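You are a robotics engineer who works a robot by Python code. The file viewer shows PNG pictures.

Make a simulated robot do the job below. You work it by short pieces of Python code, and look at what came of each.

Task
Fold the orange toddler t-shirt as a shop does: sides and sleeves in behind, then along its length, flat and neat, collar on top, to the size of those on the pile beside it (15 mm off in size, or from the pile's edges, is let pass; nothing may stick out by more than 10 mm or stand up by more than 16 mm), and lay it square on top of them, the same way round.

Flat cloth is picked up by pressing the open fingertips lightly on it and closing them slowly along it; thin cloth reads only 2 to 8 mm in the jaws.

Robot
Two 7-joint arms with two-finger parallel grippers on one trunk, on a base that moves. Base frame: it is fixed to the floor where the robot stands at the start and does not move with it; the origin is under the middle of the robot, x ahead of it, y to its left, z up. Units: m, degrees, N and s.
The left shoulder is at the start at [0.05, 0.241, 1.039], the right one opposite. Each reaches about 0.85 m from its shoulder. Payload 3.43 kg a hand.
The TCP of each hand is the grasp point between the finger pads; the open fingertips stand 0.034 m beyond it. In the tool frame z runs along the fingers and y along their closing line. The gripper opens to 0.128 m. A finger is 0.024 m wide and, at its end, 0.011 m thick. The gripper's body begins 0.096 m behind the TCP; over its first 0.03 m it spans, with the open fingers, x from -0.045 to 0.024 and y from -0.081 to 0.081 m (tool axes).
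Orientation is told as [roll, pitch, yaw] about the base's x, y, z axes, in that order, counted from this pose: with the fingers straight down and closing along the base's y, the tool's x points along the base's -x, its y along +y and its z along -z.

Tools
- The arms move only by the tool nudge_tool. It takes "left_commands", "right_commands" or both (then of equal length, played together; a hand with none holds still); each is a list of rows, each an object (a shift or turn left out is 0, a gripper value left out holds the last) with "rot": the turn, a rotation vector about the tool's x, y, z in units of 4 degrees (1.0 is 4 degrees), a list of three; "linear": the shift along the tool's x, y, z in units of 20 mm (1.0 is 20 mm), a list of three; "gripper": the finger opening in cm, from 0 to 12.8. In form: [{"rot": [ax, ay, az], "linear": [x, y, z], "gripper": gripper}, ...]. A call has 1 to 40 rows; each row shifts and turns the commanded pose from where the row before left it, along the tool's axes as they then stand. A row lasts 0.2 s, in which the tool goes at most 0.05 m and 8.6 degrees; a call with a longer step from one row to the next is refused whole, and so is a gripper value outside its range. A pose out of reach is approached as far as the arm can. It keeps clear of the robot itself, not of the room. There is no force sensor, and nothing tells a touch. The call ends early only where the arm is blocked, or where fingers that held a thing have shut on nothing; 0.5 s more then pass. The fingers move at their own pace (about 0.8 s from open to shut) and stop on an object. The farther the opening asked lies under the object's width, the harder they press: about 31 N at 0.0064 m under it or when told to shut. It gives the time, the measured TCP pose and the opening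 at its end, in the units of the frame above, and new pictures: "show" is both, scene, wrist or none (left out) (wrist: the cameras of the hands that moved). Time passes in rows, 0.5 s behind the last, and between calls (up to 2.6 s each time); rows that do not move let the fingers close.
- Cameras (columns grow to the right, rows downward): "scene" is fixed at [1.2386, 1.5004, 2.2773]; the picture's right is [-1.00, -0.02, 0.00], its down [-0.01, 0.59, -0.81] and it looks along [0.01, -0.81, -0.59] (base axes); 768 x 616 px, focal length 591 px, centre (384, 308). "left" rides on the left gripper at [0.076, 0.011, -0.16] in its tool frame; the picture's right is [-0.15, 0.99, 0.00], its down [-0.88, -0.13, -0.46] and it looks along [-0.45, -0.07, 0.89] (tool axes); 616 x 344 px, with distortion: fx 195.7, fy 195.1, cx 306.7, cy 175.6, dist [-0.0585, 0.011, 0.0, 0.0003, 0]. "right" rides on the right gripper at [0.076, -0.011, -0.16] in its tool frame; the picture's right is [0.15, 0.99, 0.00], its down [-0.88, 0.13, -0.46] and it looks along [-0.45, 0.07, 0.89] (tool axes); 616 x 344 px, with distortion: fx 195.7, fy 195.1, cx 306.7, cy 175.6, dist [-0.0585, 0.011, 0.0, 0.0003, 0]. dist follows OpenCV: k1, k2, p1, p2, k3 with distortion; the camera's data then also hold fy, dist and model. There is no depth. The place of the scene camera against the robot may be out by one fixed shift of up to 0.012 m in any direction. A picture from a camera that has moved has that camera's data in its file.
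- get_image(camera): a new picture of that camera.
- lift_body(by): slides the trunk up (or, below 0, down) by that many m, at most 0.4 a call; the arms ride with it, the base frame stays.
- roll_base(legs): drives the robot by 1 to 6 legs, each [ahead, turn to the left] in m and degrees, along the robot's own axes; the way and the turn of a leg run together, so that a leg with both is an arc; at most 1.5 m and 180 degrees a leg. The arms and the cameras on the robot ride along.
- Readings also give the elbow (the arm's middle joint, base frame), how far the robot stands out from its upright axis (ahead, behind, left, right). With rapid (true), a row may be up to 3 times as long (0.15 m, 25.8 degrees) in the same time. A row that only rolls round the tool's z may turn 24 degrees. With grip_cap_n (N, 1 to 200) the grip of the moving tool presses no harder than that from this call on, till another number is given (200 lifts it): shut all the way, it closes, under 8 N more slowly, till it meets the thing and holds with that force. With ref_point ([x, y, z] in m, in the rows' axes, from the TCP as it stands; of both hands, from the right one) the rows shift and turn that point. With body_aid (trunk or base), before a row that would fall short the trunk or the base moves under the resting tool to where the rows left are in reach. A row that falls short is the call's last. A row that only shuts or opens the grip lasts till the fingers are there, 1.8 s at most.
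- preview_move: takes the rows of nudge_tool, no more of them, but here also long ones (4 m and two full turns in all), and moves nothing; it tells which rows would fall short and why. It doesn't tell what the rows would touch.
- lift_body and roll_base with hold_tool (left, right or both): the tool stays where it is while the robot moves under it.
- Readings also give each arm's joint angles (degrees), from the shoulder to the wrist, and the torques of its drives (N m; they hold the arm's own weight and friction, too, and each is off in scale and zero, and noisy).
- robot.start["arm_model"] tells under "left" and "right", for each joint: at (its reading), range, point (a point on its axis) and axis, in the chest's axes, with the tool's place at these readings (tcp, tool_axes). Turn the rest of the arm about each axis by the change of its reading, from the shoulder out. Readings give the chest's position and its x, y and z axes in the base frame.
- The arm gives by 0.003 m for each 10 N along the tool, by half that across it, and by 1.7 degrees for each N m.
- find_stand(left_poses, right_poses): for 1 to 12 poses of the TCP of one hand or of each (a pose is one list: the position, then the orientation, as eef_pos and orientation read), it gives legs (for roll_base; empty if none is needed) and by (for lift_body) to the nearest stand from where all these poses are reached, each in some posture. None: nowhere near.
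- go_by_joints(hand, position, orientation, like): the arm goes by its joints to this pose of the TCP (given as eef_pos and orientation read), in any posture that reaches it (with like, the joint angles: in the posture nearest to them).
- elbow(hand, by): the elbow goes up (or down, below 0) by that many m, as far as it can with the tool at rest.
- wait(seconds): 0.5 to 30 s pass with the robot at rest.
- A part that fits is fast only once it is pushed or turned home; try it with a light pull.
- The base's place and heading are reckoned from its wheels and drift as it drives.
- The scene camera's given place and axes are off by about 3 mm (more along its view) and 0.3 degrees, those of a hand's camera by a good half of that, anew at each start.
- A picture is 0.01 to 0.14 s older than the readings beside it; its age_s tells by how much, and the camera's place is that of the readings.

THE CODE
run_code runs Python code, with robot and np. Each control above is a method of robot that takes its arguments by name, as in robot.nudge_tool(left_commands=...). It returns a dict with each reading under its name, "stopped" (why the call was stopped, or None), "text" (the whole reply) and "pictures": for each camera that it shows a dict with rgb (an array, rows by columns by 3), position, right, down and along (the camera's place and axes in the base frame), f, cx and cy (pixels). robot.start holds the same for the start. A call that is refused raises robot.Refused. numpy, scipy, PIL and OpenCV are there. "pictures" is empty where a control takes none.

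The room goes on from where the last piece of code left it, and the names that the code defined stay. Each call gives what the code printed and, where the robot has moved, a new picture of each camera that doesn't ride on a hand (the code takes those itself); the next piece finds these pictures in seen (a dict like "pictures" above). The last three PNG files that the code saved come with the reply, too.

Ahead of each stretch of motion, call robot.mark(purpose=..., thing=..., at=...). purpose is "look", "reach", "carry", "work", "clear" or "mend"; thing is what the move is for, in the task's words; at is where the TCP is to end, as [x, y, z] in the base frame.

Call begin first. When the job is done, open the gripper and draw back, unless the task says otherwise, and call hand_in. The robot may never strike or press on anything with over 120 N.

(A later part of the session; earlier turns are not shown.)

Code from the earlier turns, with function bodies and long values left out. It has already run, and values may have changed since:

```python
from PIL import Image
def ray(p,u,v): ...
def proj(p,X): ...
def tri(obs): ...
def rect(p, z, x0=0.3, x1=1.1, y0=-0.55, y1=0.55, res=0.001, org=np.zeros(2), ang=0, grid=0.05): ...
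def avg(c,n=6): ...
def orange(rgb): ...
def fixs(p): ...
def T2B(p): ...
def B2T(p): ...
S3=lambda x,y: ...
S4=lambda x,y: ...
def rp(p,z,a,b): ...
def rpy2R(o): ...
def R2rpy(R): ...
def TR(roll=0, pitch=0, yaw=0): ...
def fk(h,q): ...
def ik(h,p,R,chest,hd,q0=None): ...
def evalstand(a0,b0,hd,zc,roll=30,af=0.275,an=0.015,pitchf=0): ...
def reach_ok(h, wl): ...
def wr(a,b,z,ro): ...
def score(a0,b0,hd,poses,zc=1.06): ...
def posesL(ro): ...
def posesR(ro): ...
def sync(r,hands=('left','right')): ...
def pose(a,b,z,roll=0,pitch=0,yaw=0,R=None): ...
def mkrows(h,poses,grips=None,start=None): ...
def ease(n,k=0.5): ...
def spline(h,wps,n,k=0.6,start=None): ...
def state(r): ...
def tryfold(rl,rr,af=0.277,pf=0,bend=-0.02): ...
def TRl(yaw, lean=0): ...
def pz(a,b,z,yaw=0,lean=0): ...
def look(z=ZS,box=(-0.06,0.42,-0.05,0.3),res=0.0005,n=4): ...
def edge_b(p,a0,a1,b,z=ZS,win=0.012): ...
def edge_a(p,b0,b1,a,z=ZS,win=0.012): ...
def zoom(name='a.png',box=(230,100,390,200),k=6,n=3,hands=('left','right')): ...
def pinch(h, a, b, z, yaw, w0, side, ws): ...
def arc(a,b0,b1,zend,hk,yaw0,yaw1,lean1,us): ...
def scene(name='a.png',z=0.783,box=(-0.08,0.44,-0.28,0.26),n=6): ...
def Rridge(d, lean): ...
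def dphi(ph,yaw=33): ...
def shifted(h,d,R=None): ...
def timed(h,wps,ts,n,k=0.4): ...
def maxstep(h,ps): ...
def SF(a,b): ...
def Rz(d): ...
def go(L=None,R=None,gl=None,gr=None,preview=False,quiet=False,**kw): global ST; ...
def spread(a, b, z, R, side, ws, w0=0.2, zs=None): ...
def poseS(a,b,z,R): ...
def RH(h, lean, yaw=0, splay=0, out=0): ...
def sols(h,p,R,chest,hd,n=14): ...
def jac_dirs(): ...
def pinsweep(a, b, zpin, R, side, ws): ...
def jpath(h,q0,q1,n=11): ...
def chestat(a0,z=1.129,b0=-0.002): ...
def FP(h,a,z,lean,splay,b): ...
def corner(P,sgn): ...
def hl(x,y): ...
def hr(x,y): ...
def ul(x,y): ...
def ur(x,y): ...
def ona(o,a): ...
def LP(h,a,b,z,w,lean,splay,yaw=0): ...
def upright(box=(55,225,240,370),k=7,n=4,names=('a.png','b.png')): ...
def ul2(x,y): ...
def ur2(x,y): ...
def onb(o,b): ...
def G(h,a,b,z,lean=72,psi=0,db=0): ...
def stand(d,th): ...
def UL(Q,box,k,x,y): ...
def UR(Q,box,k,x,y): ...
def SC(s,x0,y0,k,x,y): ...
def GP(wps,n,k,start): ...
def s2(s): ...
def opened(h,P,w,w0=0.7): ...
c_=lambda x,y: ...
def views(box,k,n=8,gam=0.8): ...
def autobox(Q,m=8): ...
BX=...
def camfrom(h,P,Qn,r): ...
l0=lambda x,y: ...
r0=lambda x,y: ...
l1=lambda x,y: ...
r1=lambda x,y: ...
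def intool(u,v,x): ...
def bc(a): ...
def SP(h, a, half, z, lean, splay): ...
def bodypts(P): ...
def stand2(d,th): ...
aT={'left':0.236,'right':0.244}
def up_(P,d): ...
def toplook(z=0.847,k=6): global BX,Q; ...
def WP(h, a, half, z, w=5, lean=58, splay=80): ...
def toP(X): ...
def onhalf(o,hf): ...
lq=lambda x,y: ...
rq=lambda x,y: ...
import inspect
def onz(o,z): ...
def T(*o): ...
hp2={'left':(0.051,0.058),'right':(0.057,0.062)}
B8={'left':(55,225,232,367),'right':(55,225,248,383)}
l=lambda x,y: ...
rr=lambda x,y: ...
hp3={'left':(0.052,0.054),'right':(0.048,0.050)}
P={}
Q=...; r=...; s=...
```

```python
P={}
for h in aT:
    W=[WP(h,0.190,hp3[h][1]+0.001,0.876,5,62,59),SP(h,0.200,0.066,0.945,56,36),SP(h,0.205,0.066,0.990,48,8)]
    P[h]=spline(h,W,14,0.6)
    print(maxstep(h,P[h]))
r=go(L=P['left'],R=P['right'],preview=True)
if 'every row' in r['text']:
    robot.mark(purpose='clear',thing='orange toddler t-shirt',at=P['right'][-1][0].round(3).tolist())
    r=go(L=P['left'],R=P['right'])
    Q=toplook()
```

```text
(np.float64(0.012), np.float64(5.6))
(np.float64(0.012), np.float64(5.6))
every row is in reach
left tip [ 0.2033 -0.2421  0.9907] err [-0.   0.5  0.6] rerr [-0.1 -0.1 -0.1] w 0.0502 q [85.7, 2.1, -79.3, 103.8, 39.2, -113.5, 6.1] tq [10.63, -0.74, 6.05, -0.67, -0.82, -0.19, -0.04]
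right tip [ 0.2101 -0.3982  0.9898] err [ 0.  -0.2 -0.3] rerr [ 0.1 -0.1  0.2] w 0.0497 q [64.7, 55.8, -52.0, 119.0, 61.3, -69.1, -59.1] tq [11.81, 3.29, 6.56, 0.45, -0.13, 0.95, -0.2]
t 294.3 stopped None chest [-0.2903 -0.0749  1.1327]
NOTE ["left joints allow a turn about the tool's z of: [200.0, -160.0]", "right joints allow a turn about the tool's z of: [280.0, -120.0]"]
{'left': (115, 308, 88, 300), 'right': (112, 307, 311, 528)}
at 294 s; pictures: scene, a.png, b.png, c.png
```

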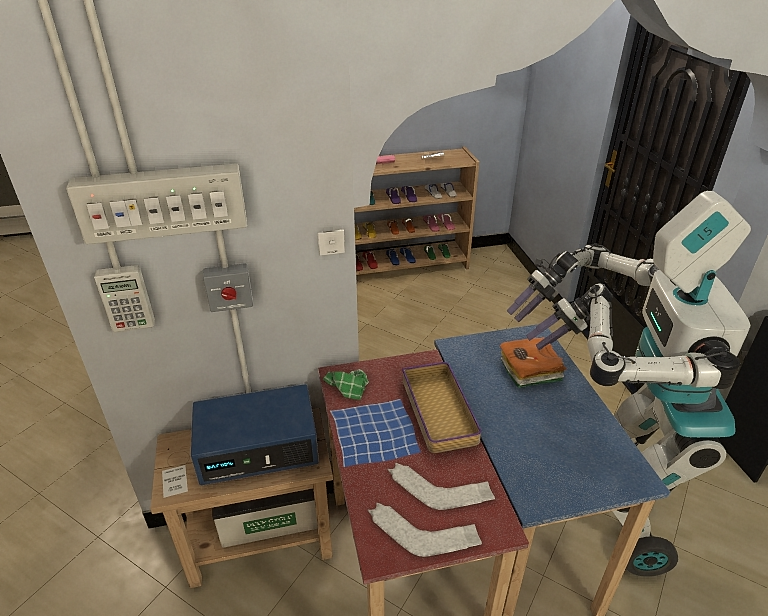

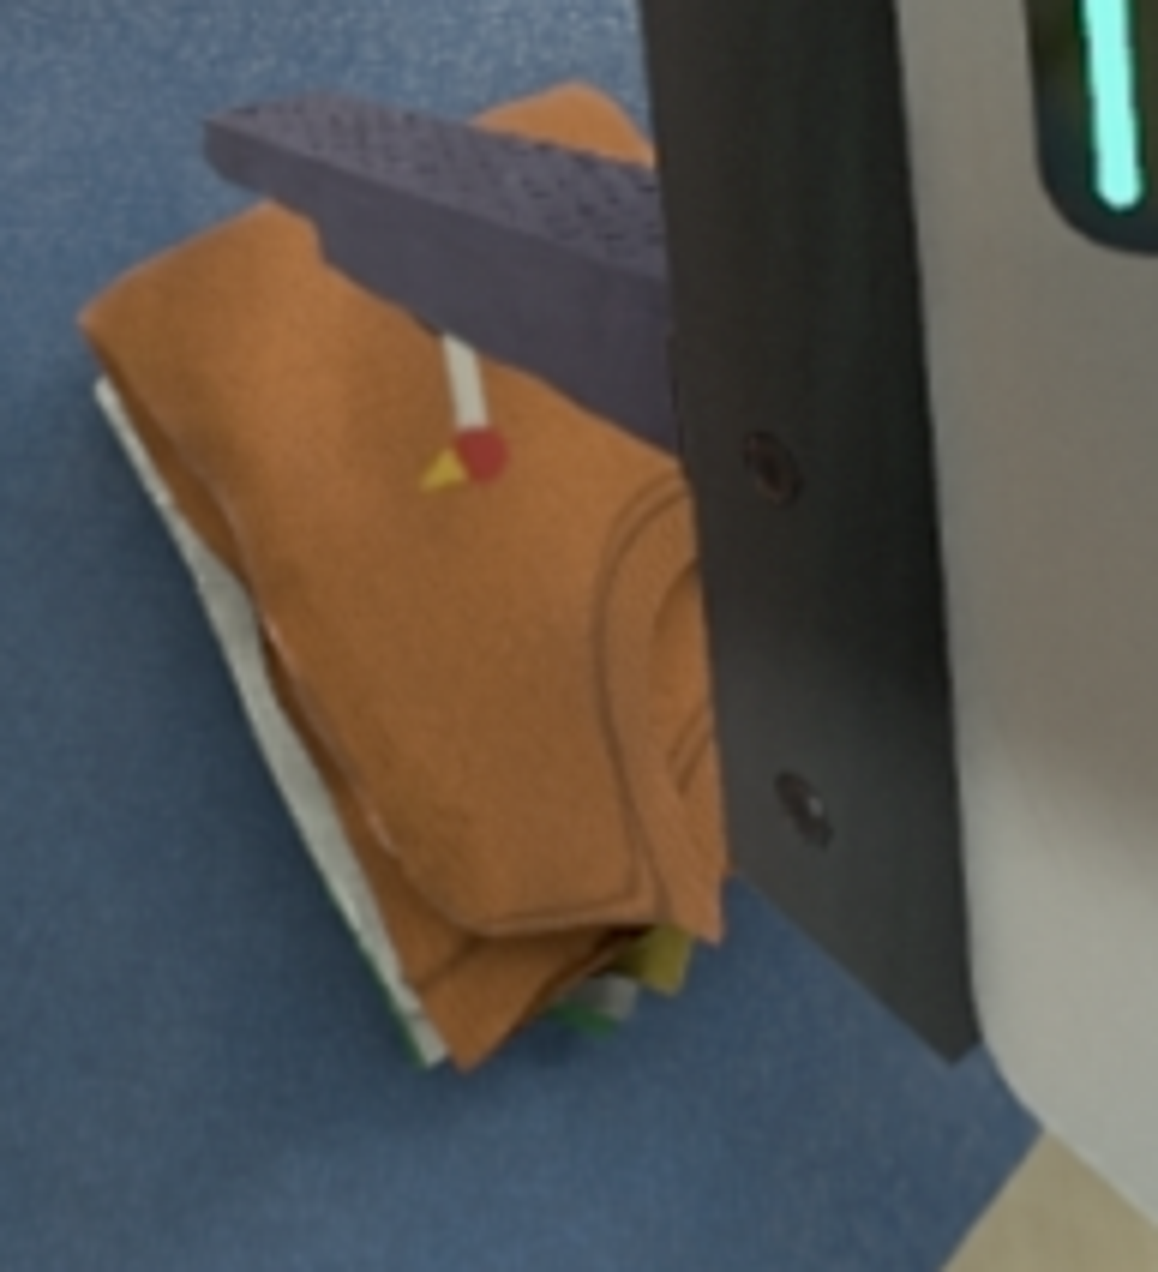

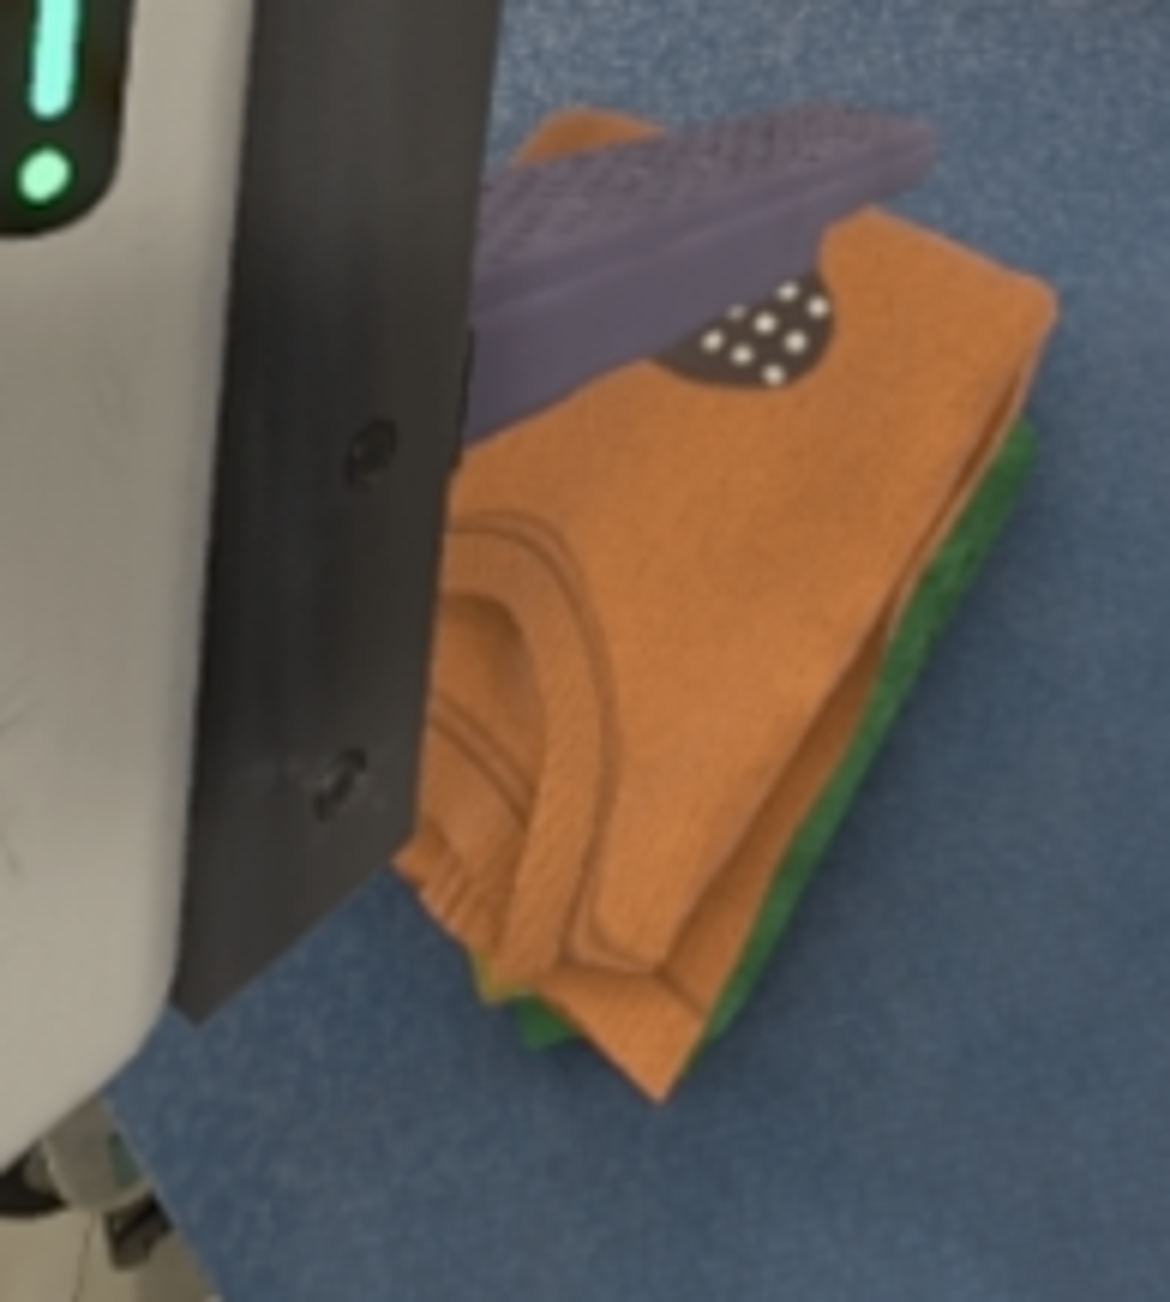

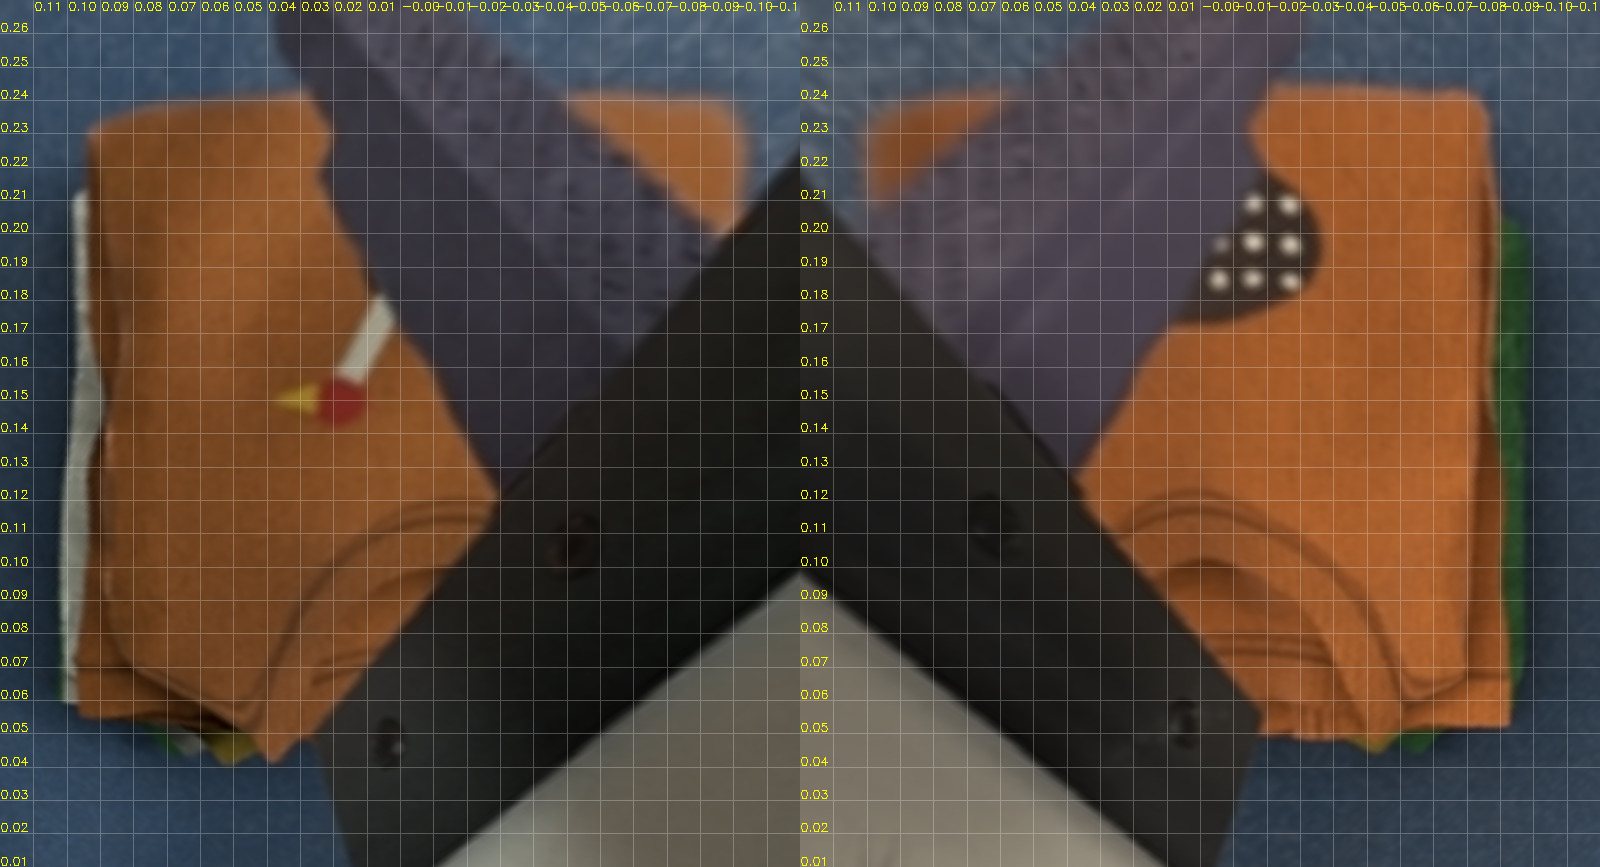

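```python
QT=Q
aH=0.061
hs={'left':0.0925,'right':0.0895}
P={}
for h in aT:
    W=[WP(h,0.115,0.098,0.915,5,54,36),WP(h,0.064,hs[h]+0.006,0.872,5,58,58),WP(h,aH,hs[h]+0.002,0.857,5,58,60),WP(h,aH,hs[h],0.8455,5,58,60)]
    P[h]=spline(h,W,17,0.9)
    print(maxstep(h,P[h]))
PP={h:P[h]+[WP(h,aH,0.072,0.8445,5,58,60)] for h in aT}
r=go(L=PP['left'],R=PP['right'],preview=True)
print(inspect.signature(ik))
```

```text
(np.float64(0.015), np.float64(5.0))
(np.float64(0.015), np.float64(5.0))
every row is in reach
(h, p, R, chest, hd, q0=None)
at 294 s; pictures: scene
```

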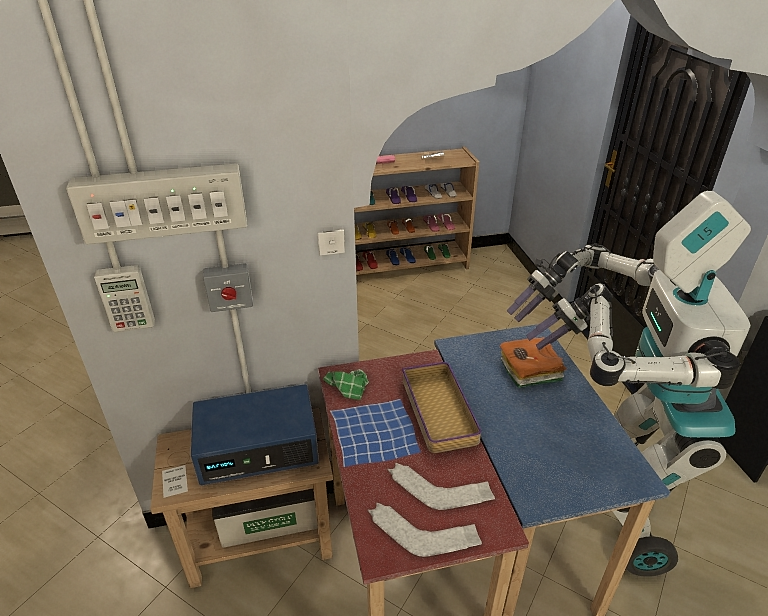

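```python
aHh={'left':0.0605,'right':0.057}
hs={'left':0.0815,'right':0.0790}
P={};SPL=44
for h in aT:
    aH=aHh[h]
    W=[WP(h,0.105,0.088,0.915,5,54,32),WP(h,aH-0.002,hs[h]+0.003,0.874,5,58,SPL),WP(h,aH-0.0015,hs[h]+0.001,0.857,5,58,SPL),WP(h,aH,hs[h],0.8460,5,58,SPL)]
    P[h]=spline(h,W,16,0.9)
    print(maxstep(h,P[h]))
PP={h:P[h]+[WP(h,aHh[h],0.060,0.8445,5,58,SPL)] for h in aT}
r=go(L=PP['left'],R=PP['right'],preview=True)
if 'every row' in r['text']:
    robot.mark(purpose='reach',thing='orange toddler t-shirt: hem corners',at=P['right'][-1][0].round(3).tolist())
    r=go(L=P['left'],R=P['right'])
    B10={'left':(100,220,225,335),'right':(100,220,280,390)}
    Q=views(B10,8,n=8)
    s=avg('scene',8)
    Image.fromarray(s['rgb'][328:392,490:570]).resize((960,768),Image.BICUBIC).save('c.png')
```

```text
(np.float64(0.018), np.float64(4.0))
(np.float64(0.019), np.float64(4.1))
every row is in reach
left tip [ 0.0707 -0.2568  0.8774] err [-0.5  1.1  0.9] rerr [ 0.2 -0.1 -0. ] w 0.0502 q [85.4, 7.0, -112.9, 132.7, 14.6, -94.0, 18.7] tq [9.09, -1.0, 5.42, 0.05, -0.81, -0.34, -0.06]
right tip [ 0.0738 -0.3916  0.8761] err [ 0.2  0.4 -0.4] rerr [-0.1 -0.2  0.1] w 0.0494 q [33.5, 85.6, -53.6, 118.6, 129.7, -31.0, -155.2] tq [7.44, 8.01, 5.73, 1.65, 0.76, 0.64, -0.21]
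t 298.0 stopped None chest [-0.2903 -0.0749  1.1311]
NOTE ["left joints allow a turn about the tool's z of: [100.0, -190.0]", "right joints allow a turn about the tool's z of: [330.0, -20.0]"]
at 298 s; pictures: scene, a.png, b.png, c.png
```

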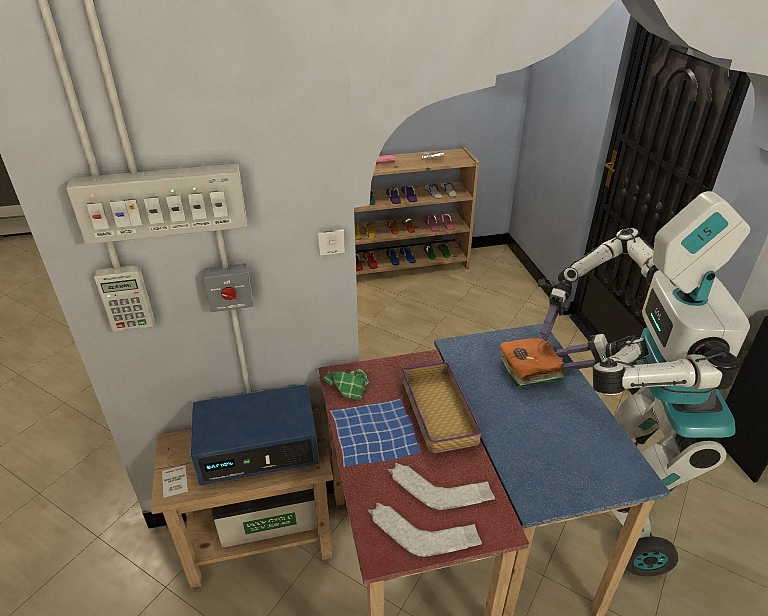

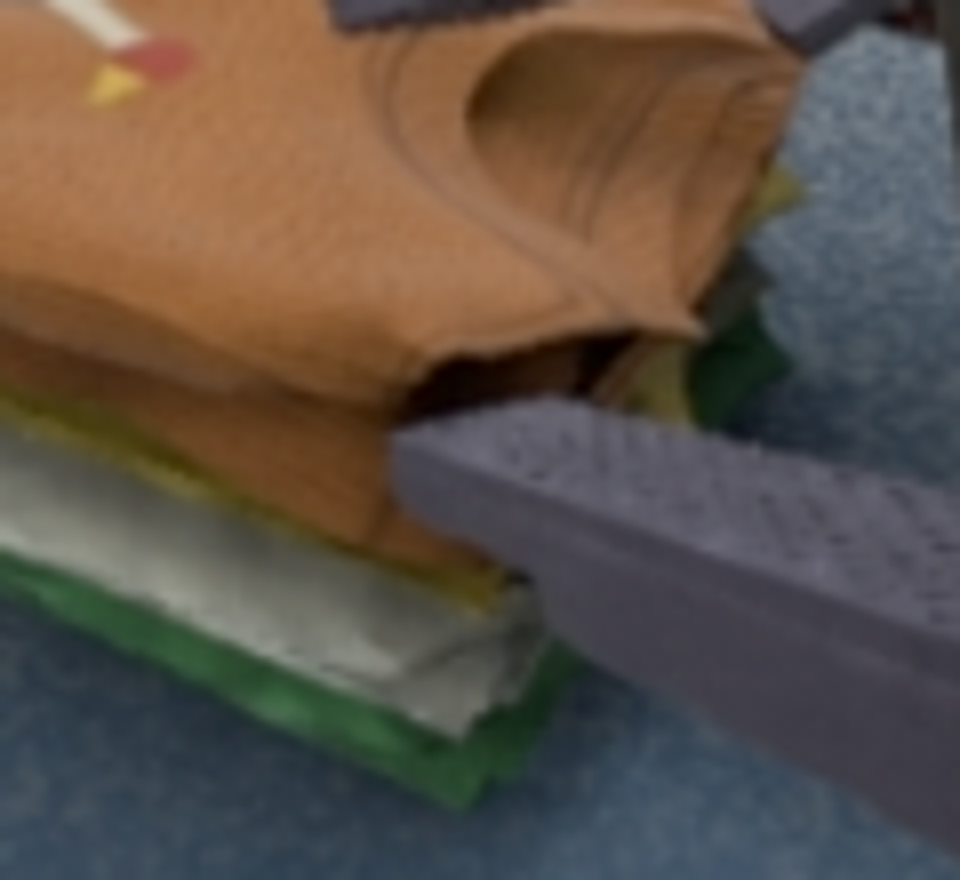

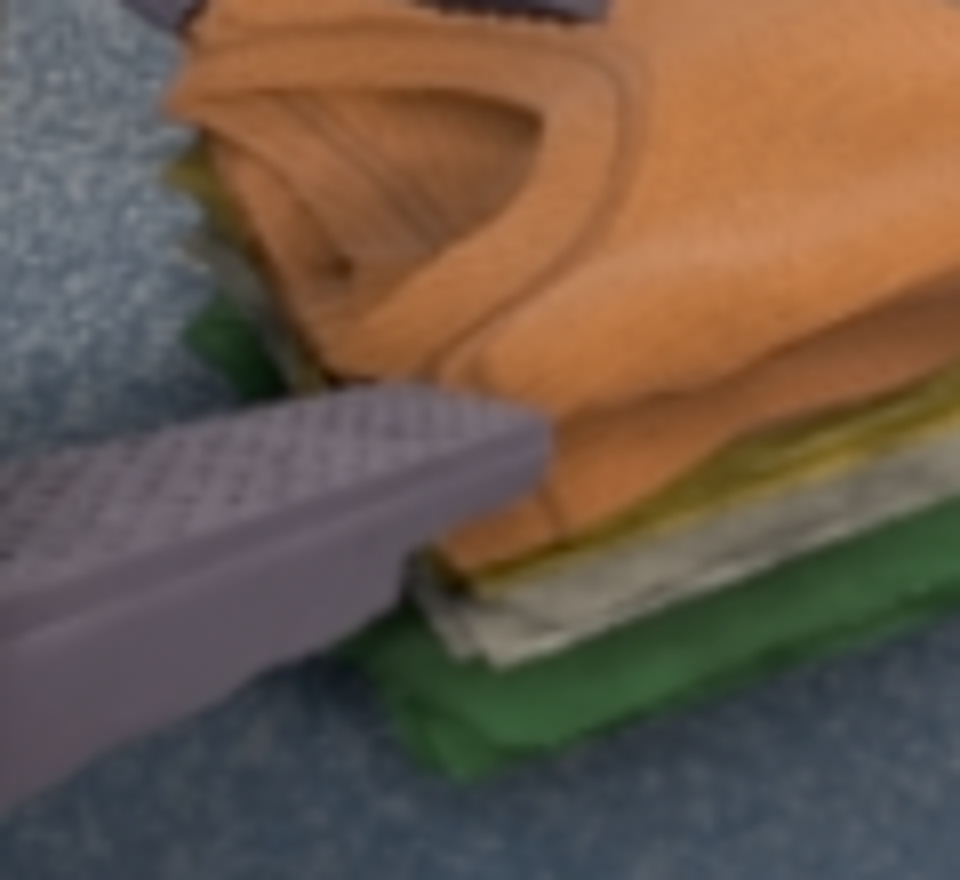

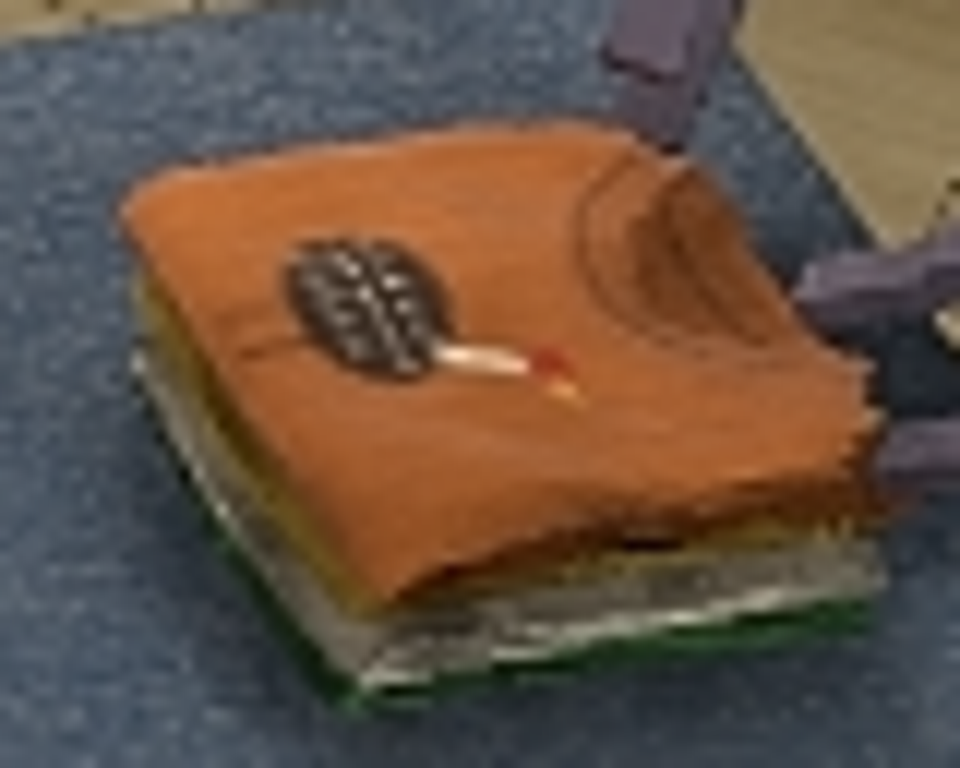

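```python
l=lambda x,y:UL(Q,B10['left'],8,x,y); rr=lambda x,y:UR(Q,B10['right'],8,x,y)
lt=lambda x,y:UL(QT,BX['left'],6,x,y); rt=lambda x,y:UR(QT,BX['right'],6,x,y)
print('cams',toP(Q['left']['position']).round(3),toP(Q['right']['position']).round(3),toP(QT['left']['position']).round(3),toP(QT['right']['position']).round(3))
print('L stitch',T(l(365,548),lt(415,992)),[onz(l(365,548),z) for z in(0.835,0.84,0.845)],[onz(lt(415,992),z) for z in(0.84,0.85)])
print('R stitch',T(rr(565,540),rt(708,1022)),[onz(rr(565,540),z) for z in(0.835,0.84,0.845)],[onz(rt(708,1022),z) for z in(0.84,0.85)])
print('R corner',T(rr(462,578),rt(659,1104)))
print('white corner L',T(l(462,738),lt(430,1060)),'green corner L',T(l(465,808),lt(422,1066)))
print('yellow collar L',T(l(690,428),lt(675,993)),T(rr(168,172),lt(675,993)),'yellow collar R',T(l(803,198),rt(490,1003)))
print('collar tip L',T(l(703,332),rr(168,105)))
print('yellow corner L',[onz(l(490,612),z) for z in(0.82,0.826,0.832)],'R',[onz(rr(480,597),z) for z in(0.82,0.826,0.832)])
print('head',T(l(155,62),lt(481,455)),'collar front',T(l(466,118),rr(541,128)))
sc=fixs(s)
print('scene L hem',[onz(SC(sc,490,328,12,905,515),z) for z in(0.835,0.845)])
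```

```text
cams [0.012 0.233 0.99 ] [ 0.01  -0.23   0.987] [0.082 0.172 1.129] [ 0.083 -0.172  1.126]
L stitch (array([0.0706, 0.0971, 0.845 ]), [0.0011, 0.0011]) [array([0.0755, 0.0886, 0.835 ]), array([0.0735, 0.0933, 0.84  ]), array([0.0715, 0.0979, 0.845 ])] [array([0.0695, 0.0951, 0.84  ]), array([0.0699, 0.0978, 0.85  ])]
R stitch (array([ 0.0664, -0.0918,  0.8421]), [0.0, 0.0]) [array([ 0.0692, -0.085 ,  0.835 ]), array([ 0.0673, -0.0897,  0.84  ]), array([ 0.0653, -0.0945,  0.845 ])] [array([ 0.0663, -0.0912,  0.84  ]), array([ 0.0669, -0.094 ,  0.85  ])]
R corner (array([ 0.0518, -0.0911,  0.8413]), [0.0004, 0.0004])
white corner L (array([0.0574, 0.0905, 0.8068]), [0.0005, 0.0005]) green corner L (array([0.0563, 0.088 , 0.7885]), [0.0007, 0.0007])
yellow collar L (array([0.0401, 0.0503, 0.8415]), [0.0004, 0.0004]) (array([0.0407, 0.0464, 0.8334]), [0.0021, 0.0021]) yellow collar R (array([ 0.042 , -0.0465,  0.8289]), [0.0001, 0.0001])
collar tip L (array([0.044 , 0.0392, 0.8511]), [0.0007, 0.0007])
yellow corner L [array([0.0597, 0.0784, 0.82  ]), array([0.058 , 0.0839, 0.826 ]), array([0.0563, 0.0893, 0.832 ])] R [array([ 0.0591, -0.0758,  0.82  ]), array([ 0.0574, -0.0813,  0.826 ]), array([ 0.0556, -0.0868,  0.832 ])]
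head (array([0.1455, 0.0278, 0.8637]), [0.0004, 0.0004]) collar front (array([ 0.1022, -0.0055,  0.8501]), [0.0007, 0.0007])
scene L hem [array([0.0645, 0.0881, 0.835 ]), array([0.0717, 0.0977, 0.845 ])]
at 298 s; pictures: none, as the robot has not moved
```

```python
P={}
for h in aT:
    W=[WP(h,aHh[h],hs[h]-0.001,0.8437,5,58,SPL),WP(h,aHh[h],hs[h]-0.007,0.8433,5,58,SPL)]
    P[h]=spline(h,W,4,0.4)
robot.mark(purpose='work',thing='orange toddler t-shirt: stroke the hem corners in',at=P['right'][-1][0].round(3).tolist())
r=go(L=P['left'],R=P['right'])
Q=views(B10,8,n=8)
s=avg('scene',8)
Image.fromarray(s['rgb'][328:392,490:570]).resize((960,768),Image.BICUBIC).save('c.png')
```

```text
left tip [ 0.0709 -0.2641  0.8749] err [-0.6  0.8  1.2] rerr [ 0.2 -0.  -0. ] w 0.0502 q [84.9, 6.0, -112.6, 131.1, 14.9, -93.6, 18.4] tq [8.34, -1.27, 5.29, -0.14, -0.76, -0.19, -0.02]
right tip [ 0.0735 -0.3854  0.8748] err [ 0.2 -0.4  1. ] rerr [-0.2 -0.3 -0. ] w 0.0494 q [33.5, 85.2, -53.9, 119.7, 127.7, -29.9, -153.4] tq [7.33, 7.43, 5.37, 1.77, 0.47, 0.34, -0.09]
t 299.1 stopped None chest [-0.2904 -0.0749  1.1311]
NOTE ["left joints allow a turn about the tool's z of: [100.0, -190.0]", "right joints allow a turn about the tool's z of: [330.0, -20.0]"]
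at 299 s; pictures: scene, a.png, b.png, c.png
```

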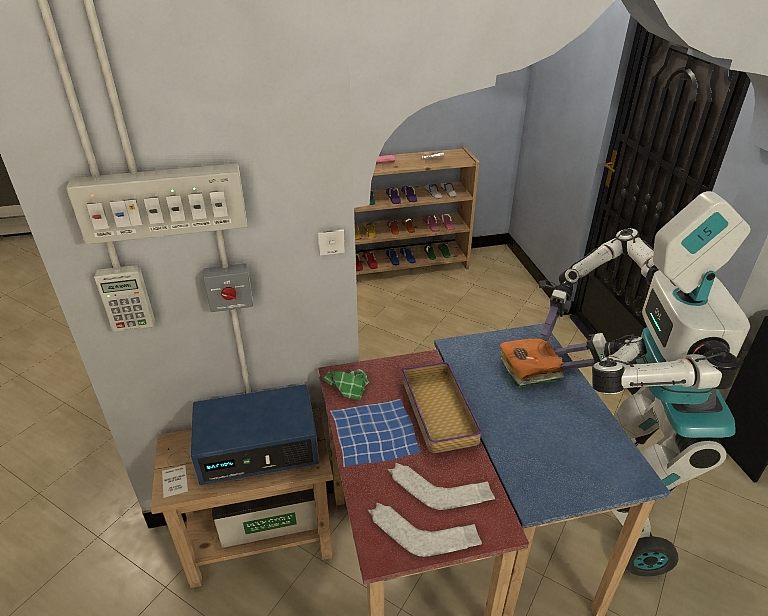

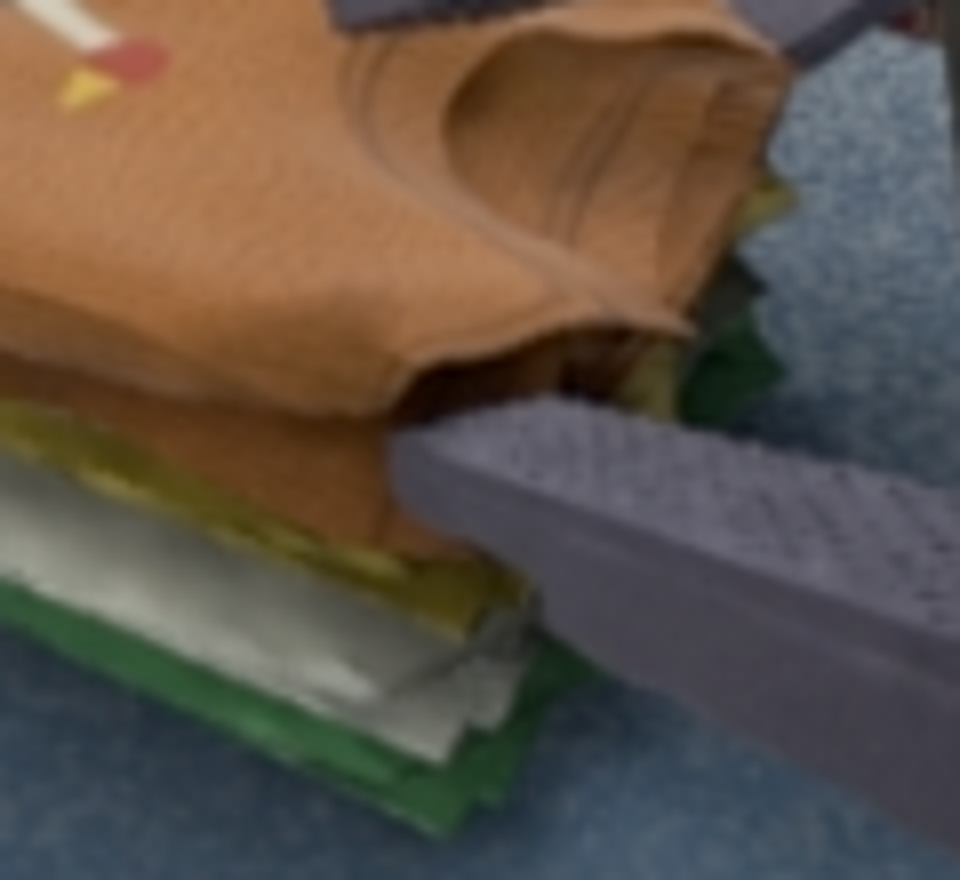

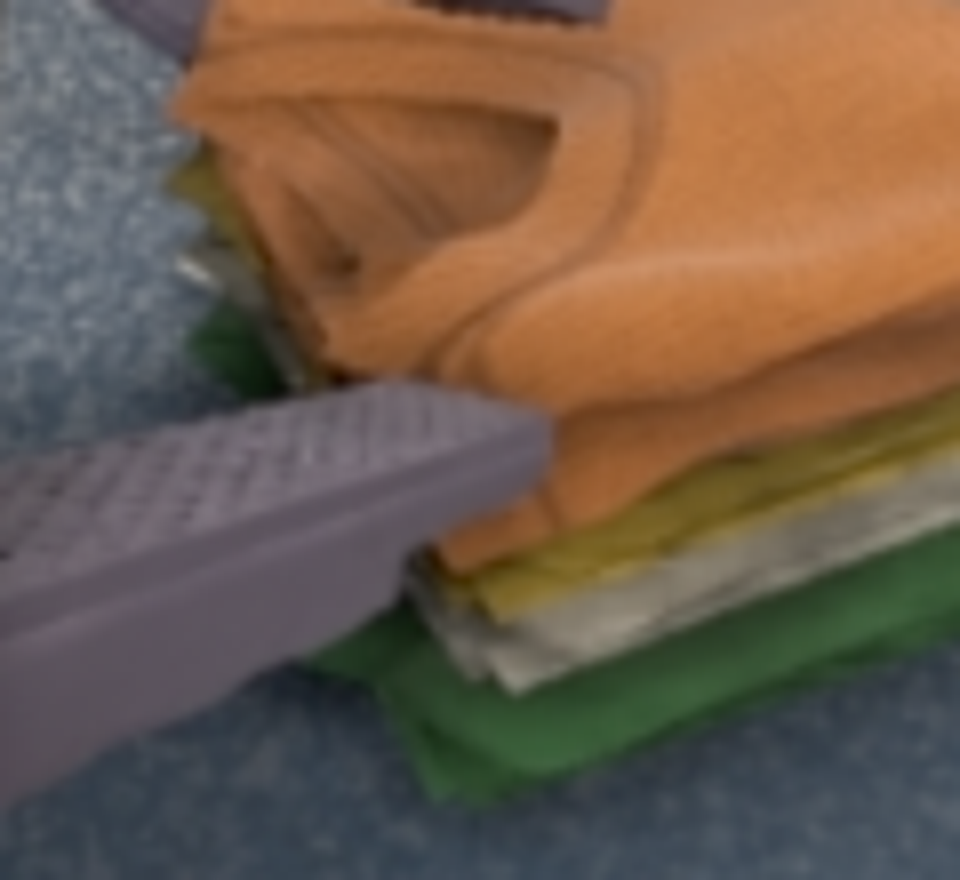

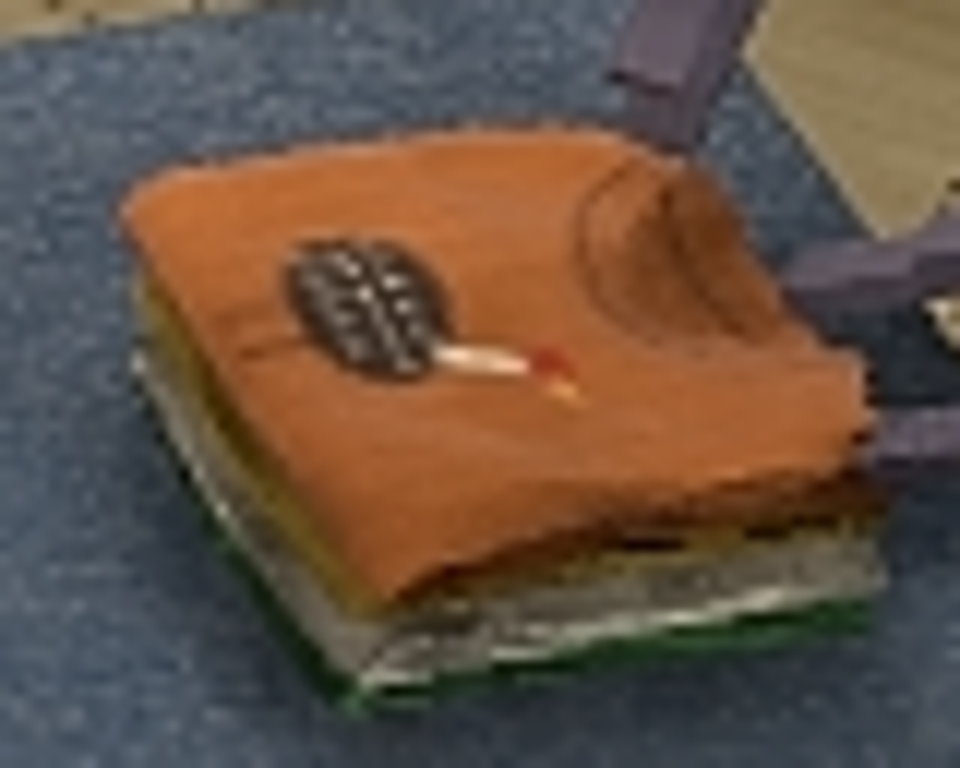

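```python
P={};dd={'left':0.015,'right':0.012}
for h in aT:
    W=[WP(h,aHh[h]-0.0005,hs[h]-dd[h],0.8435 if h=='right' else 0.8431,5,58,SPL)]
    P[h]=spline(h,W,3,0.5)
robot.mark(purpose='work',thing='orange toddler t-shirt: stroke the hem corners in',at=P['right'][-1][0].round(3).tolist())
r=go(L=P['left'],R=P['right'])
Q=views(B10,8,n=3)
import shutil
Image.fromarray(np.hstack([np.array(Image.open(n).resize((640,587))) for n in('a.png','b.png')])).save('c.png')
P={}
for h in aT:
    q=hs[h]-dd[h]
    W=[WP(h,aHh[h]-0.002,q,0.8485,5,58,SPL),WP(h,aHh[h]-0.012,q+0.004,0.858,5,58,SPL),WP(h,aHh[h]-0.016,q+0.016,0.885,5,58,SPL)]
    P[h]=spline(h,W,8,0.8)
r=go(L=P['left'],R=P['right'],preview=True)
if 'every row' in r['text']:
    robot.mark(purpose='clear',thing='orange toddler t-shirt',at=P['right'][-1][0].round(3).tolist())
    r=go(L=P['left'],R=P['right'])
    B11={'left':(75,225,205,345),'right':(75,225,270,410)}
    Q=views(B11,7,n=8)
```

```text
left tip [ 0.0708 -0.2723  0.8748] err [-0.5  0.6  1.3] rerr [ 0.2 -0.  -0. ] w 0.0502 q [84.7, 4.9, -112.0, 129.5, 15.4, -93.2, 17.9] tq [8.52, -0.52, 4.98, 0.02, -0.91, -0.15, 0.02]
right tip [ 0.0722 -0.3805  0.8744] err [-0.4 -0.4  0.4] rerr [-0.2 -0.3 -0. ] w 0.0491 q [33.4, 85.2, -54.2, 120.6, 126.5, -29.2, -152.1] tq [7.02, 6.99, 4.71, 2.1, 0.42, 0.15, -0.11]
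t 300.4 stopped None chest [-0.2905 -0.0747  1.1311]
NOTE ["left joints allow a turn about the tool's z of: [100.0, -190.0]", "right joints allow a turn about the tool's z of: [320.0, -20.0]"]
left hand would fall short: row 5, 6, 7, 8 (row 5: the arm would meet the robot's body; short by 0.003 m and 0.0 degrees; the last pose is in reach with the trunk moved by 0.05 m; with body_aid the robot looks for a place from which the rows are in reach)
at 300 s; pictures: scene, a.png, b.png, c.png
```

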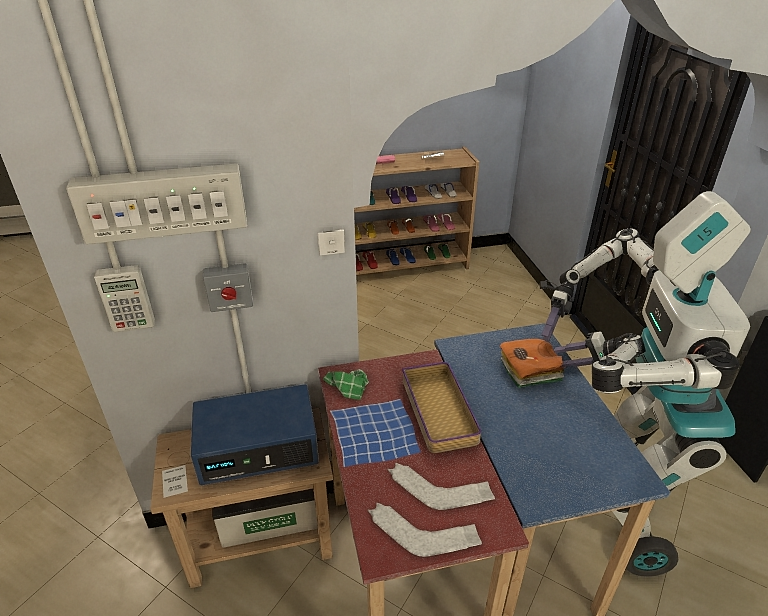

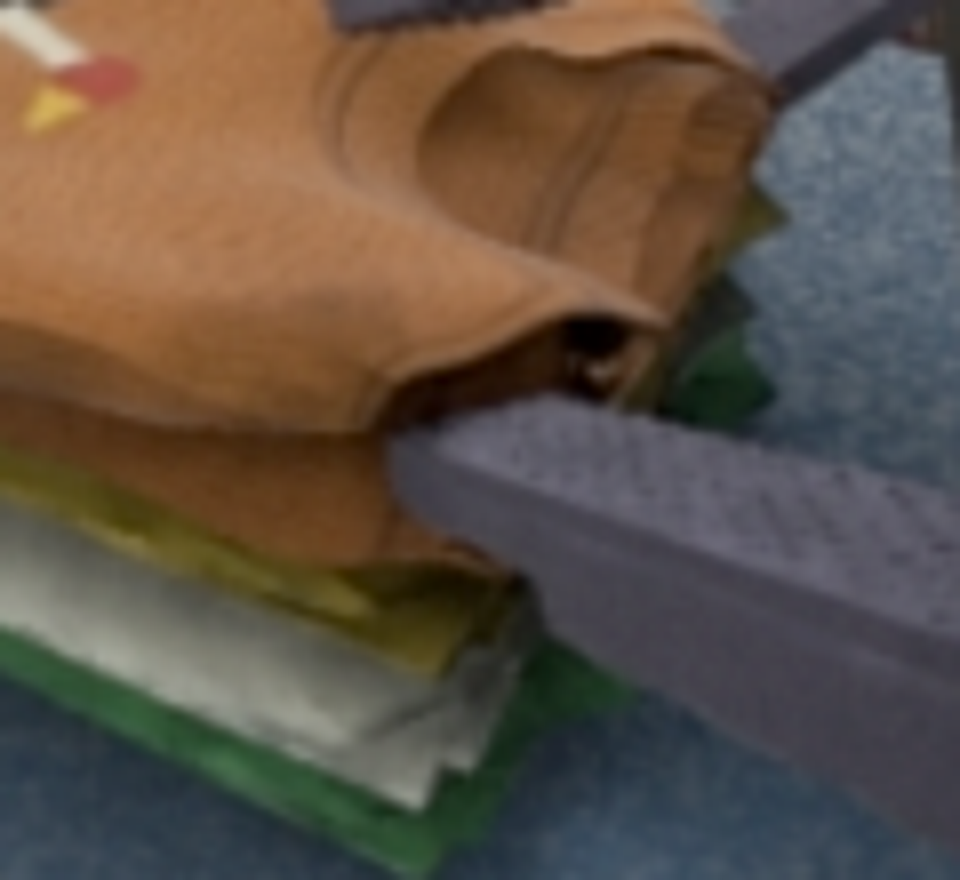

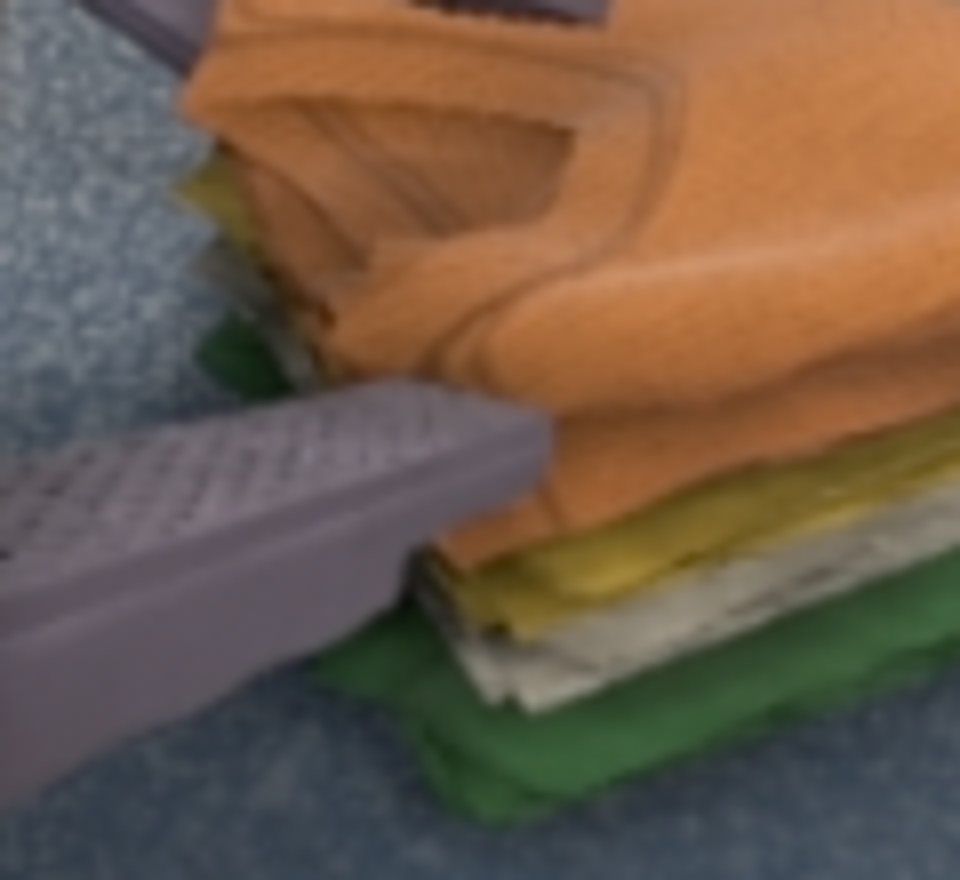

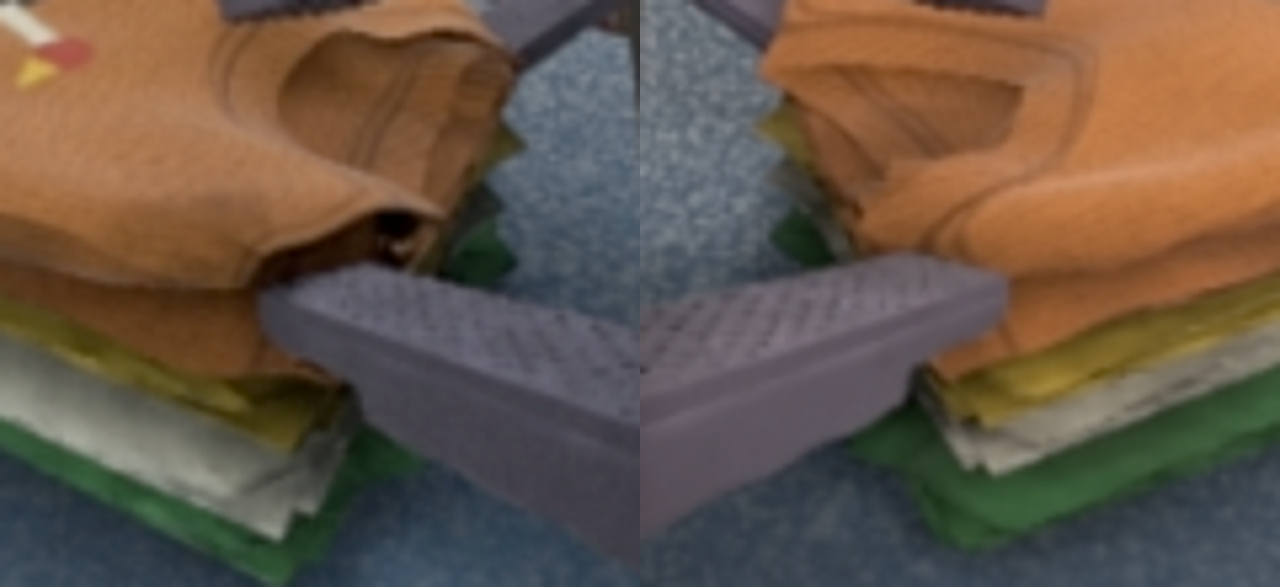

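```python
P={}
for h in aT:
    q=hs[h]-dd[h]
    W=[WP(h,aHh[h]-0.003,q,0.8505,5,58,SPL+1),WP(h,aHh[h]-0.005,q+0.007,0.860,5,57,SPL+4),WP(h,aHh[h]-0.002,q+0.036,0.880,5,57,SPL+10)]
    P[h]=spline(h,W,8,0.8)
r=go(L=P['left'],R=P['right'],preview=True)
if 'every row' in r['text']:
    robot.mark(purpose='clear',thing='orange toddler t-shirt',at=P['right'][-1][0].round(3).tolist())
    r=go(L=P['left'],R=P['right'])
    B11={'left':(85,215,225,365),'right':(85,215,250,390)}
    Q=views(B11,7,n=8)
    s=avg('scene',8)
    Image.fromarray(s['rgb'][328:392,490:570]).resize((960,768),Image.BICUBIC).save('c.png')
```

```text
every row is in reach
left tip [ 0.066  -0.2391  0.9112] err [-0.2  0.6  1.1] rerr [0.1 0.  0.1] w 0.0502 q [92.3, 18.6, -111.1, 141.3, 17.3, -81.4, 11.4] tq [8.35, -0.86, 4.74, -0.6, -1.02, -0.24, 0.02]
right tip [ 0.0708 -0.4131  0.9105] err [0.5 0.5 0.3] rerr [ 0.  -0.2  0.1] w 0.0497 q [38.4, 82.5, -48.4, 108.9, 134.4, -51.3, -161.2] tq [8.12, 7.39, 6.23, 0.77, 0.78, 0.6, -0.2]
t 302.3 stopped None chest [-0.2903 -0.0749  1.1331]
NOTE ["left joints allow a turn about the tool's z of: [130.0, -220.0]", "right joints allow a turn about the tool's z of: [330.0, -10.0]"]
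at 302 s; pictures: scene, a.png, b.png, c.png
```

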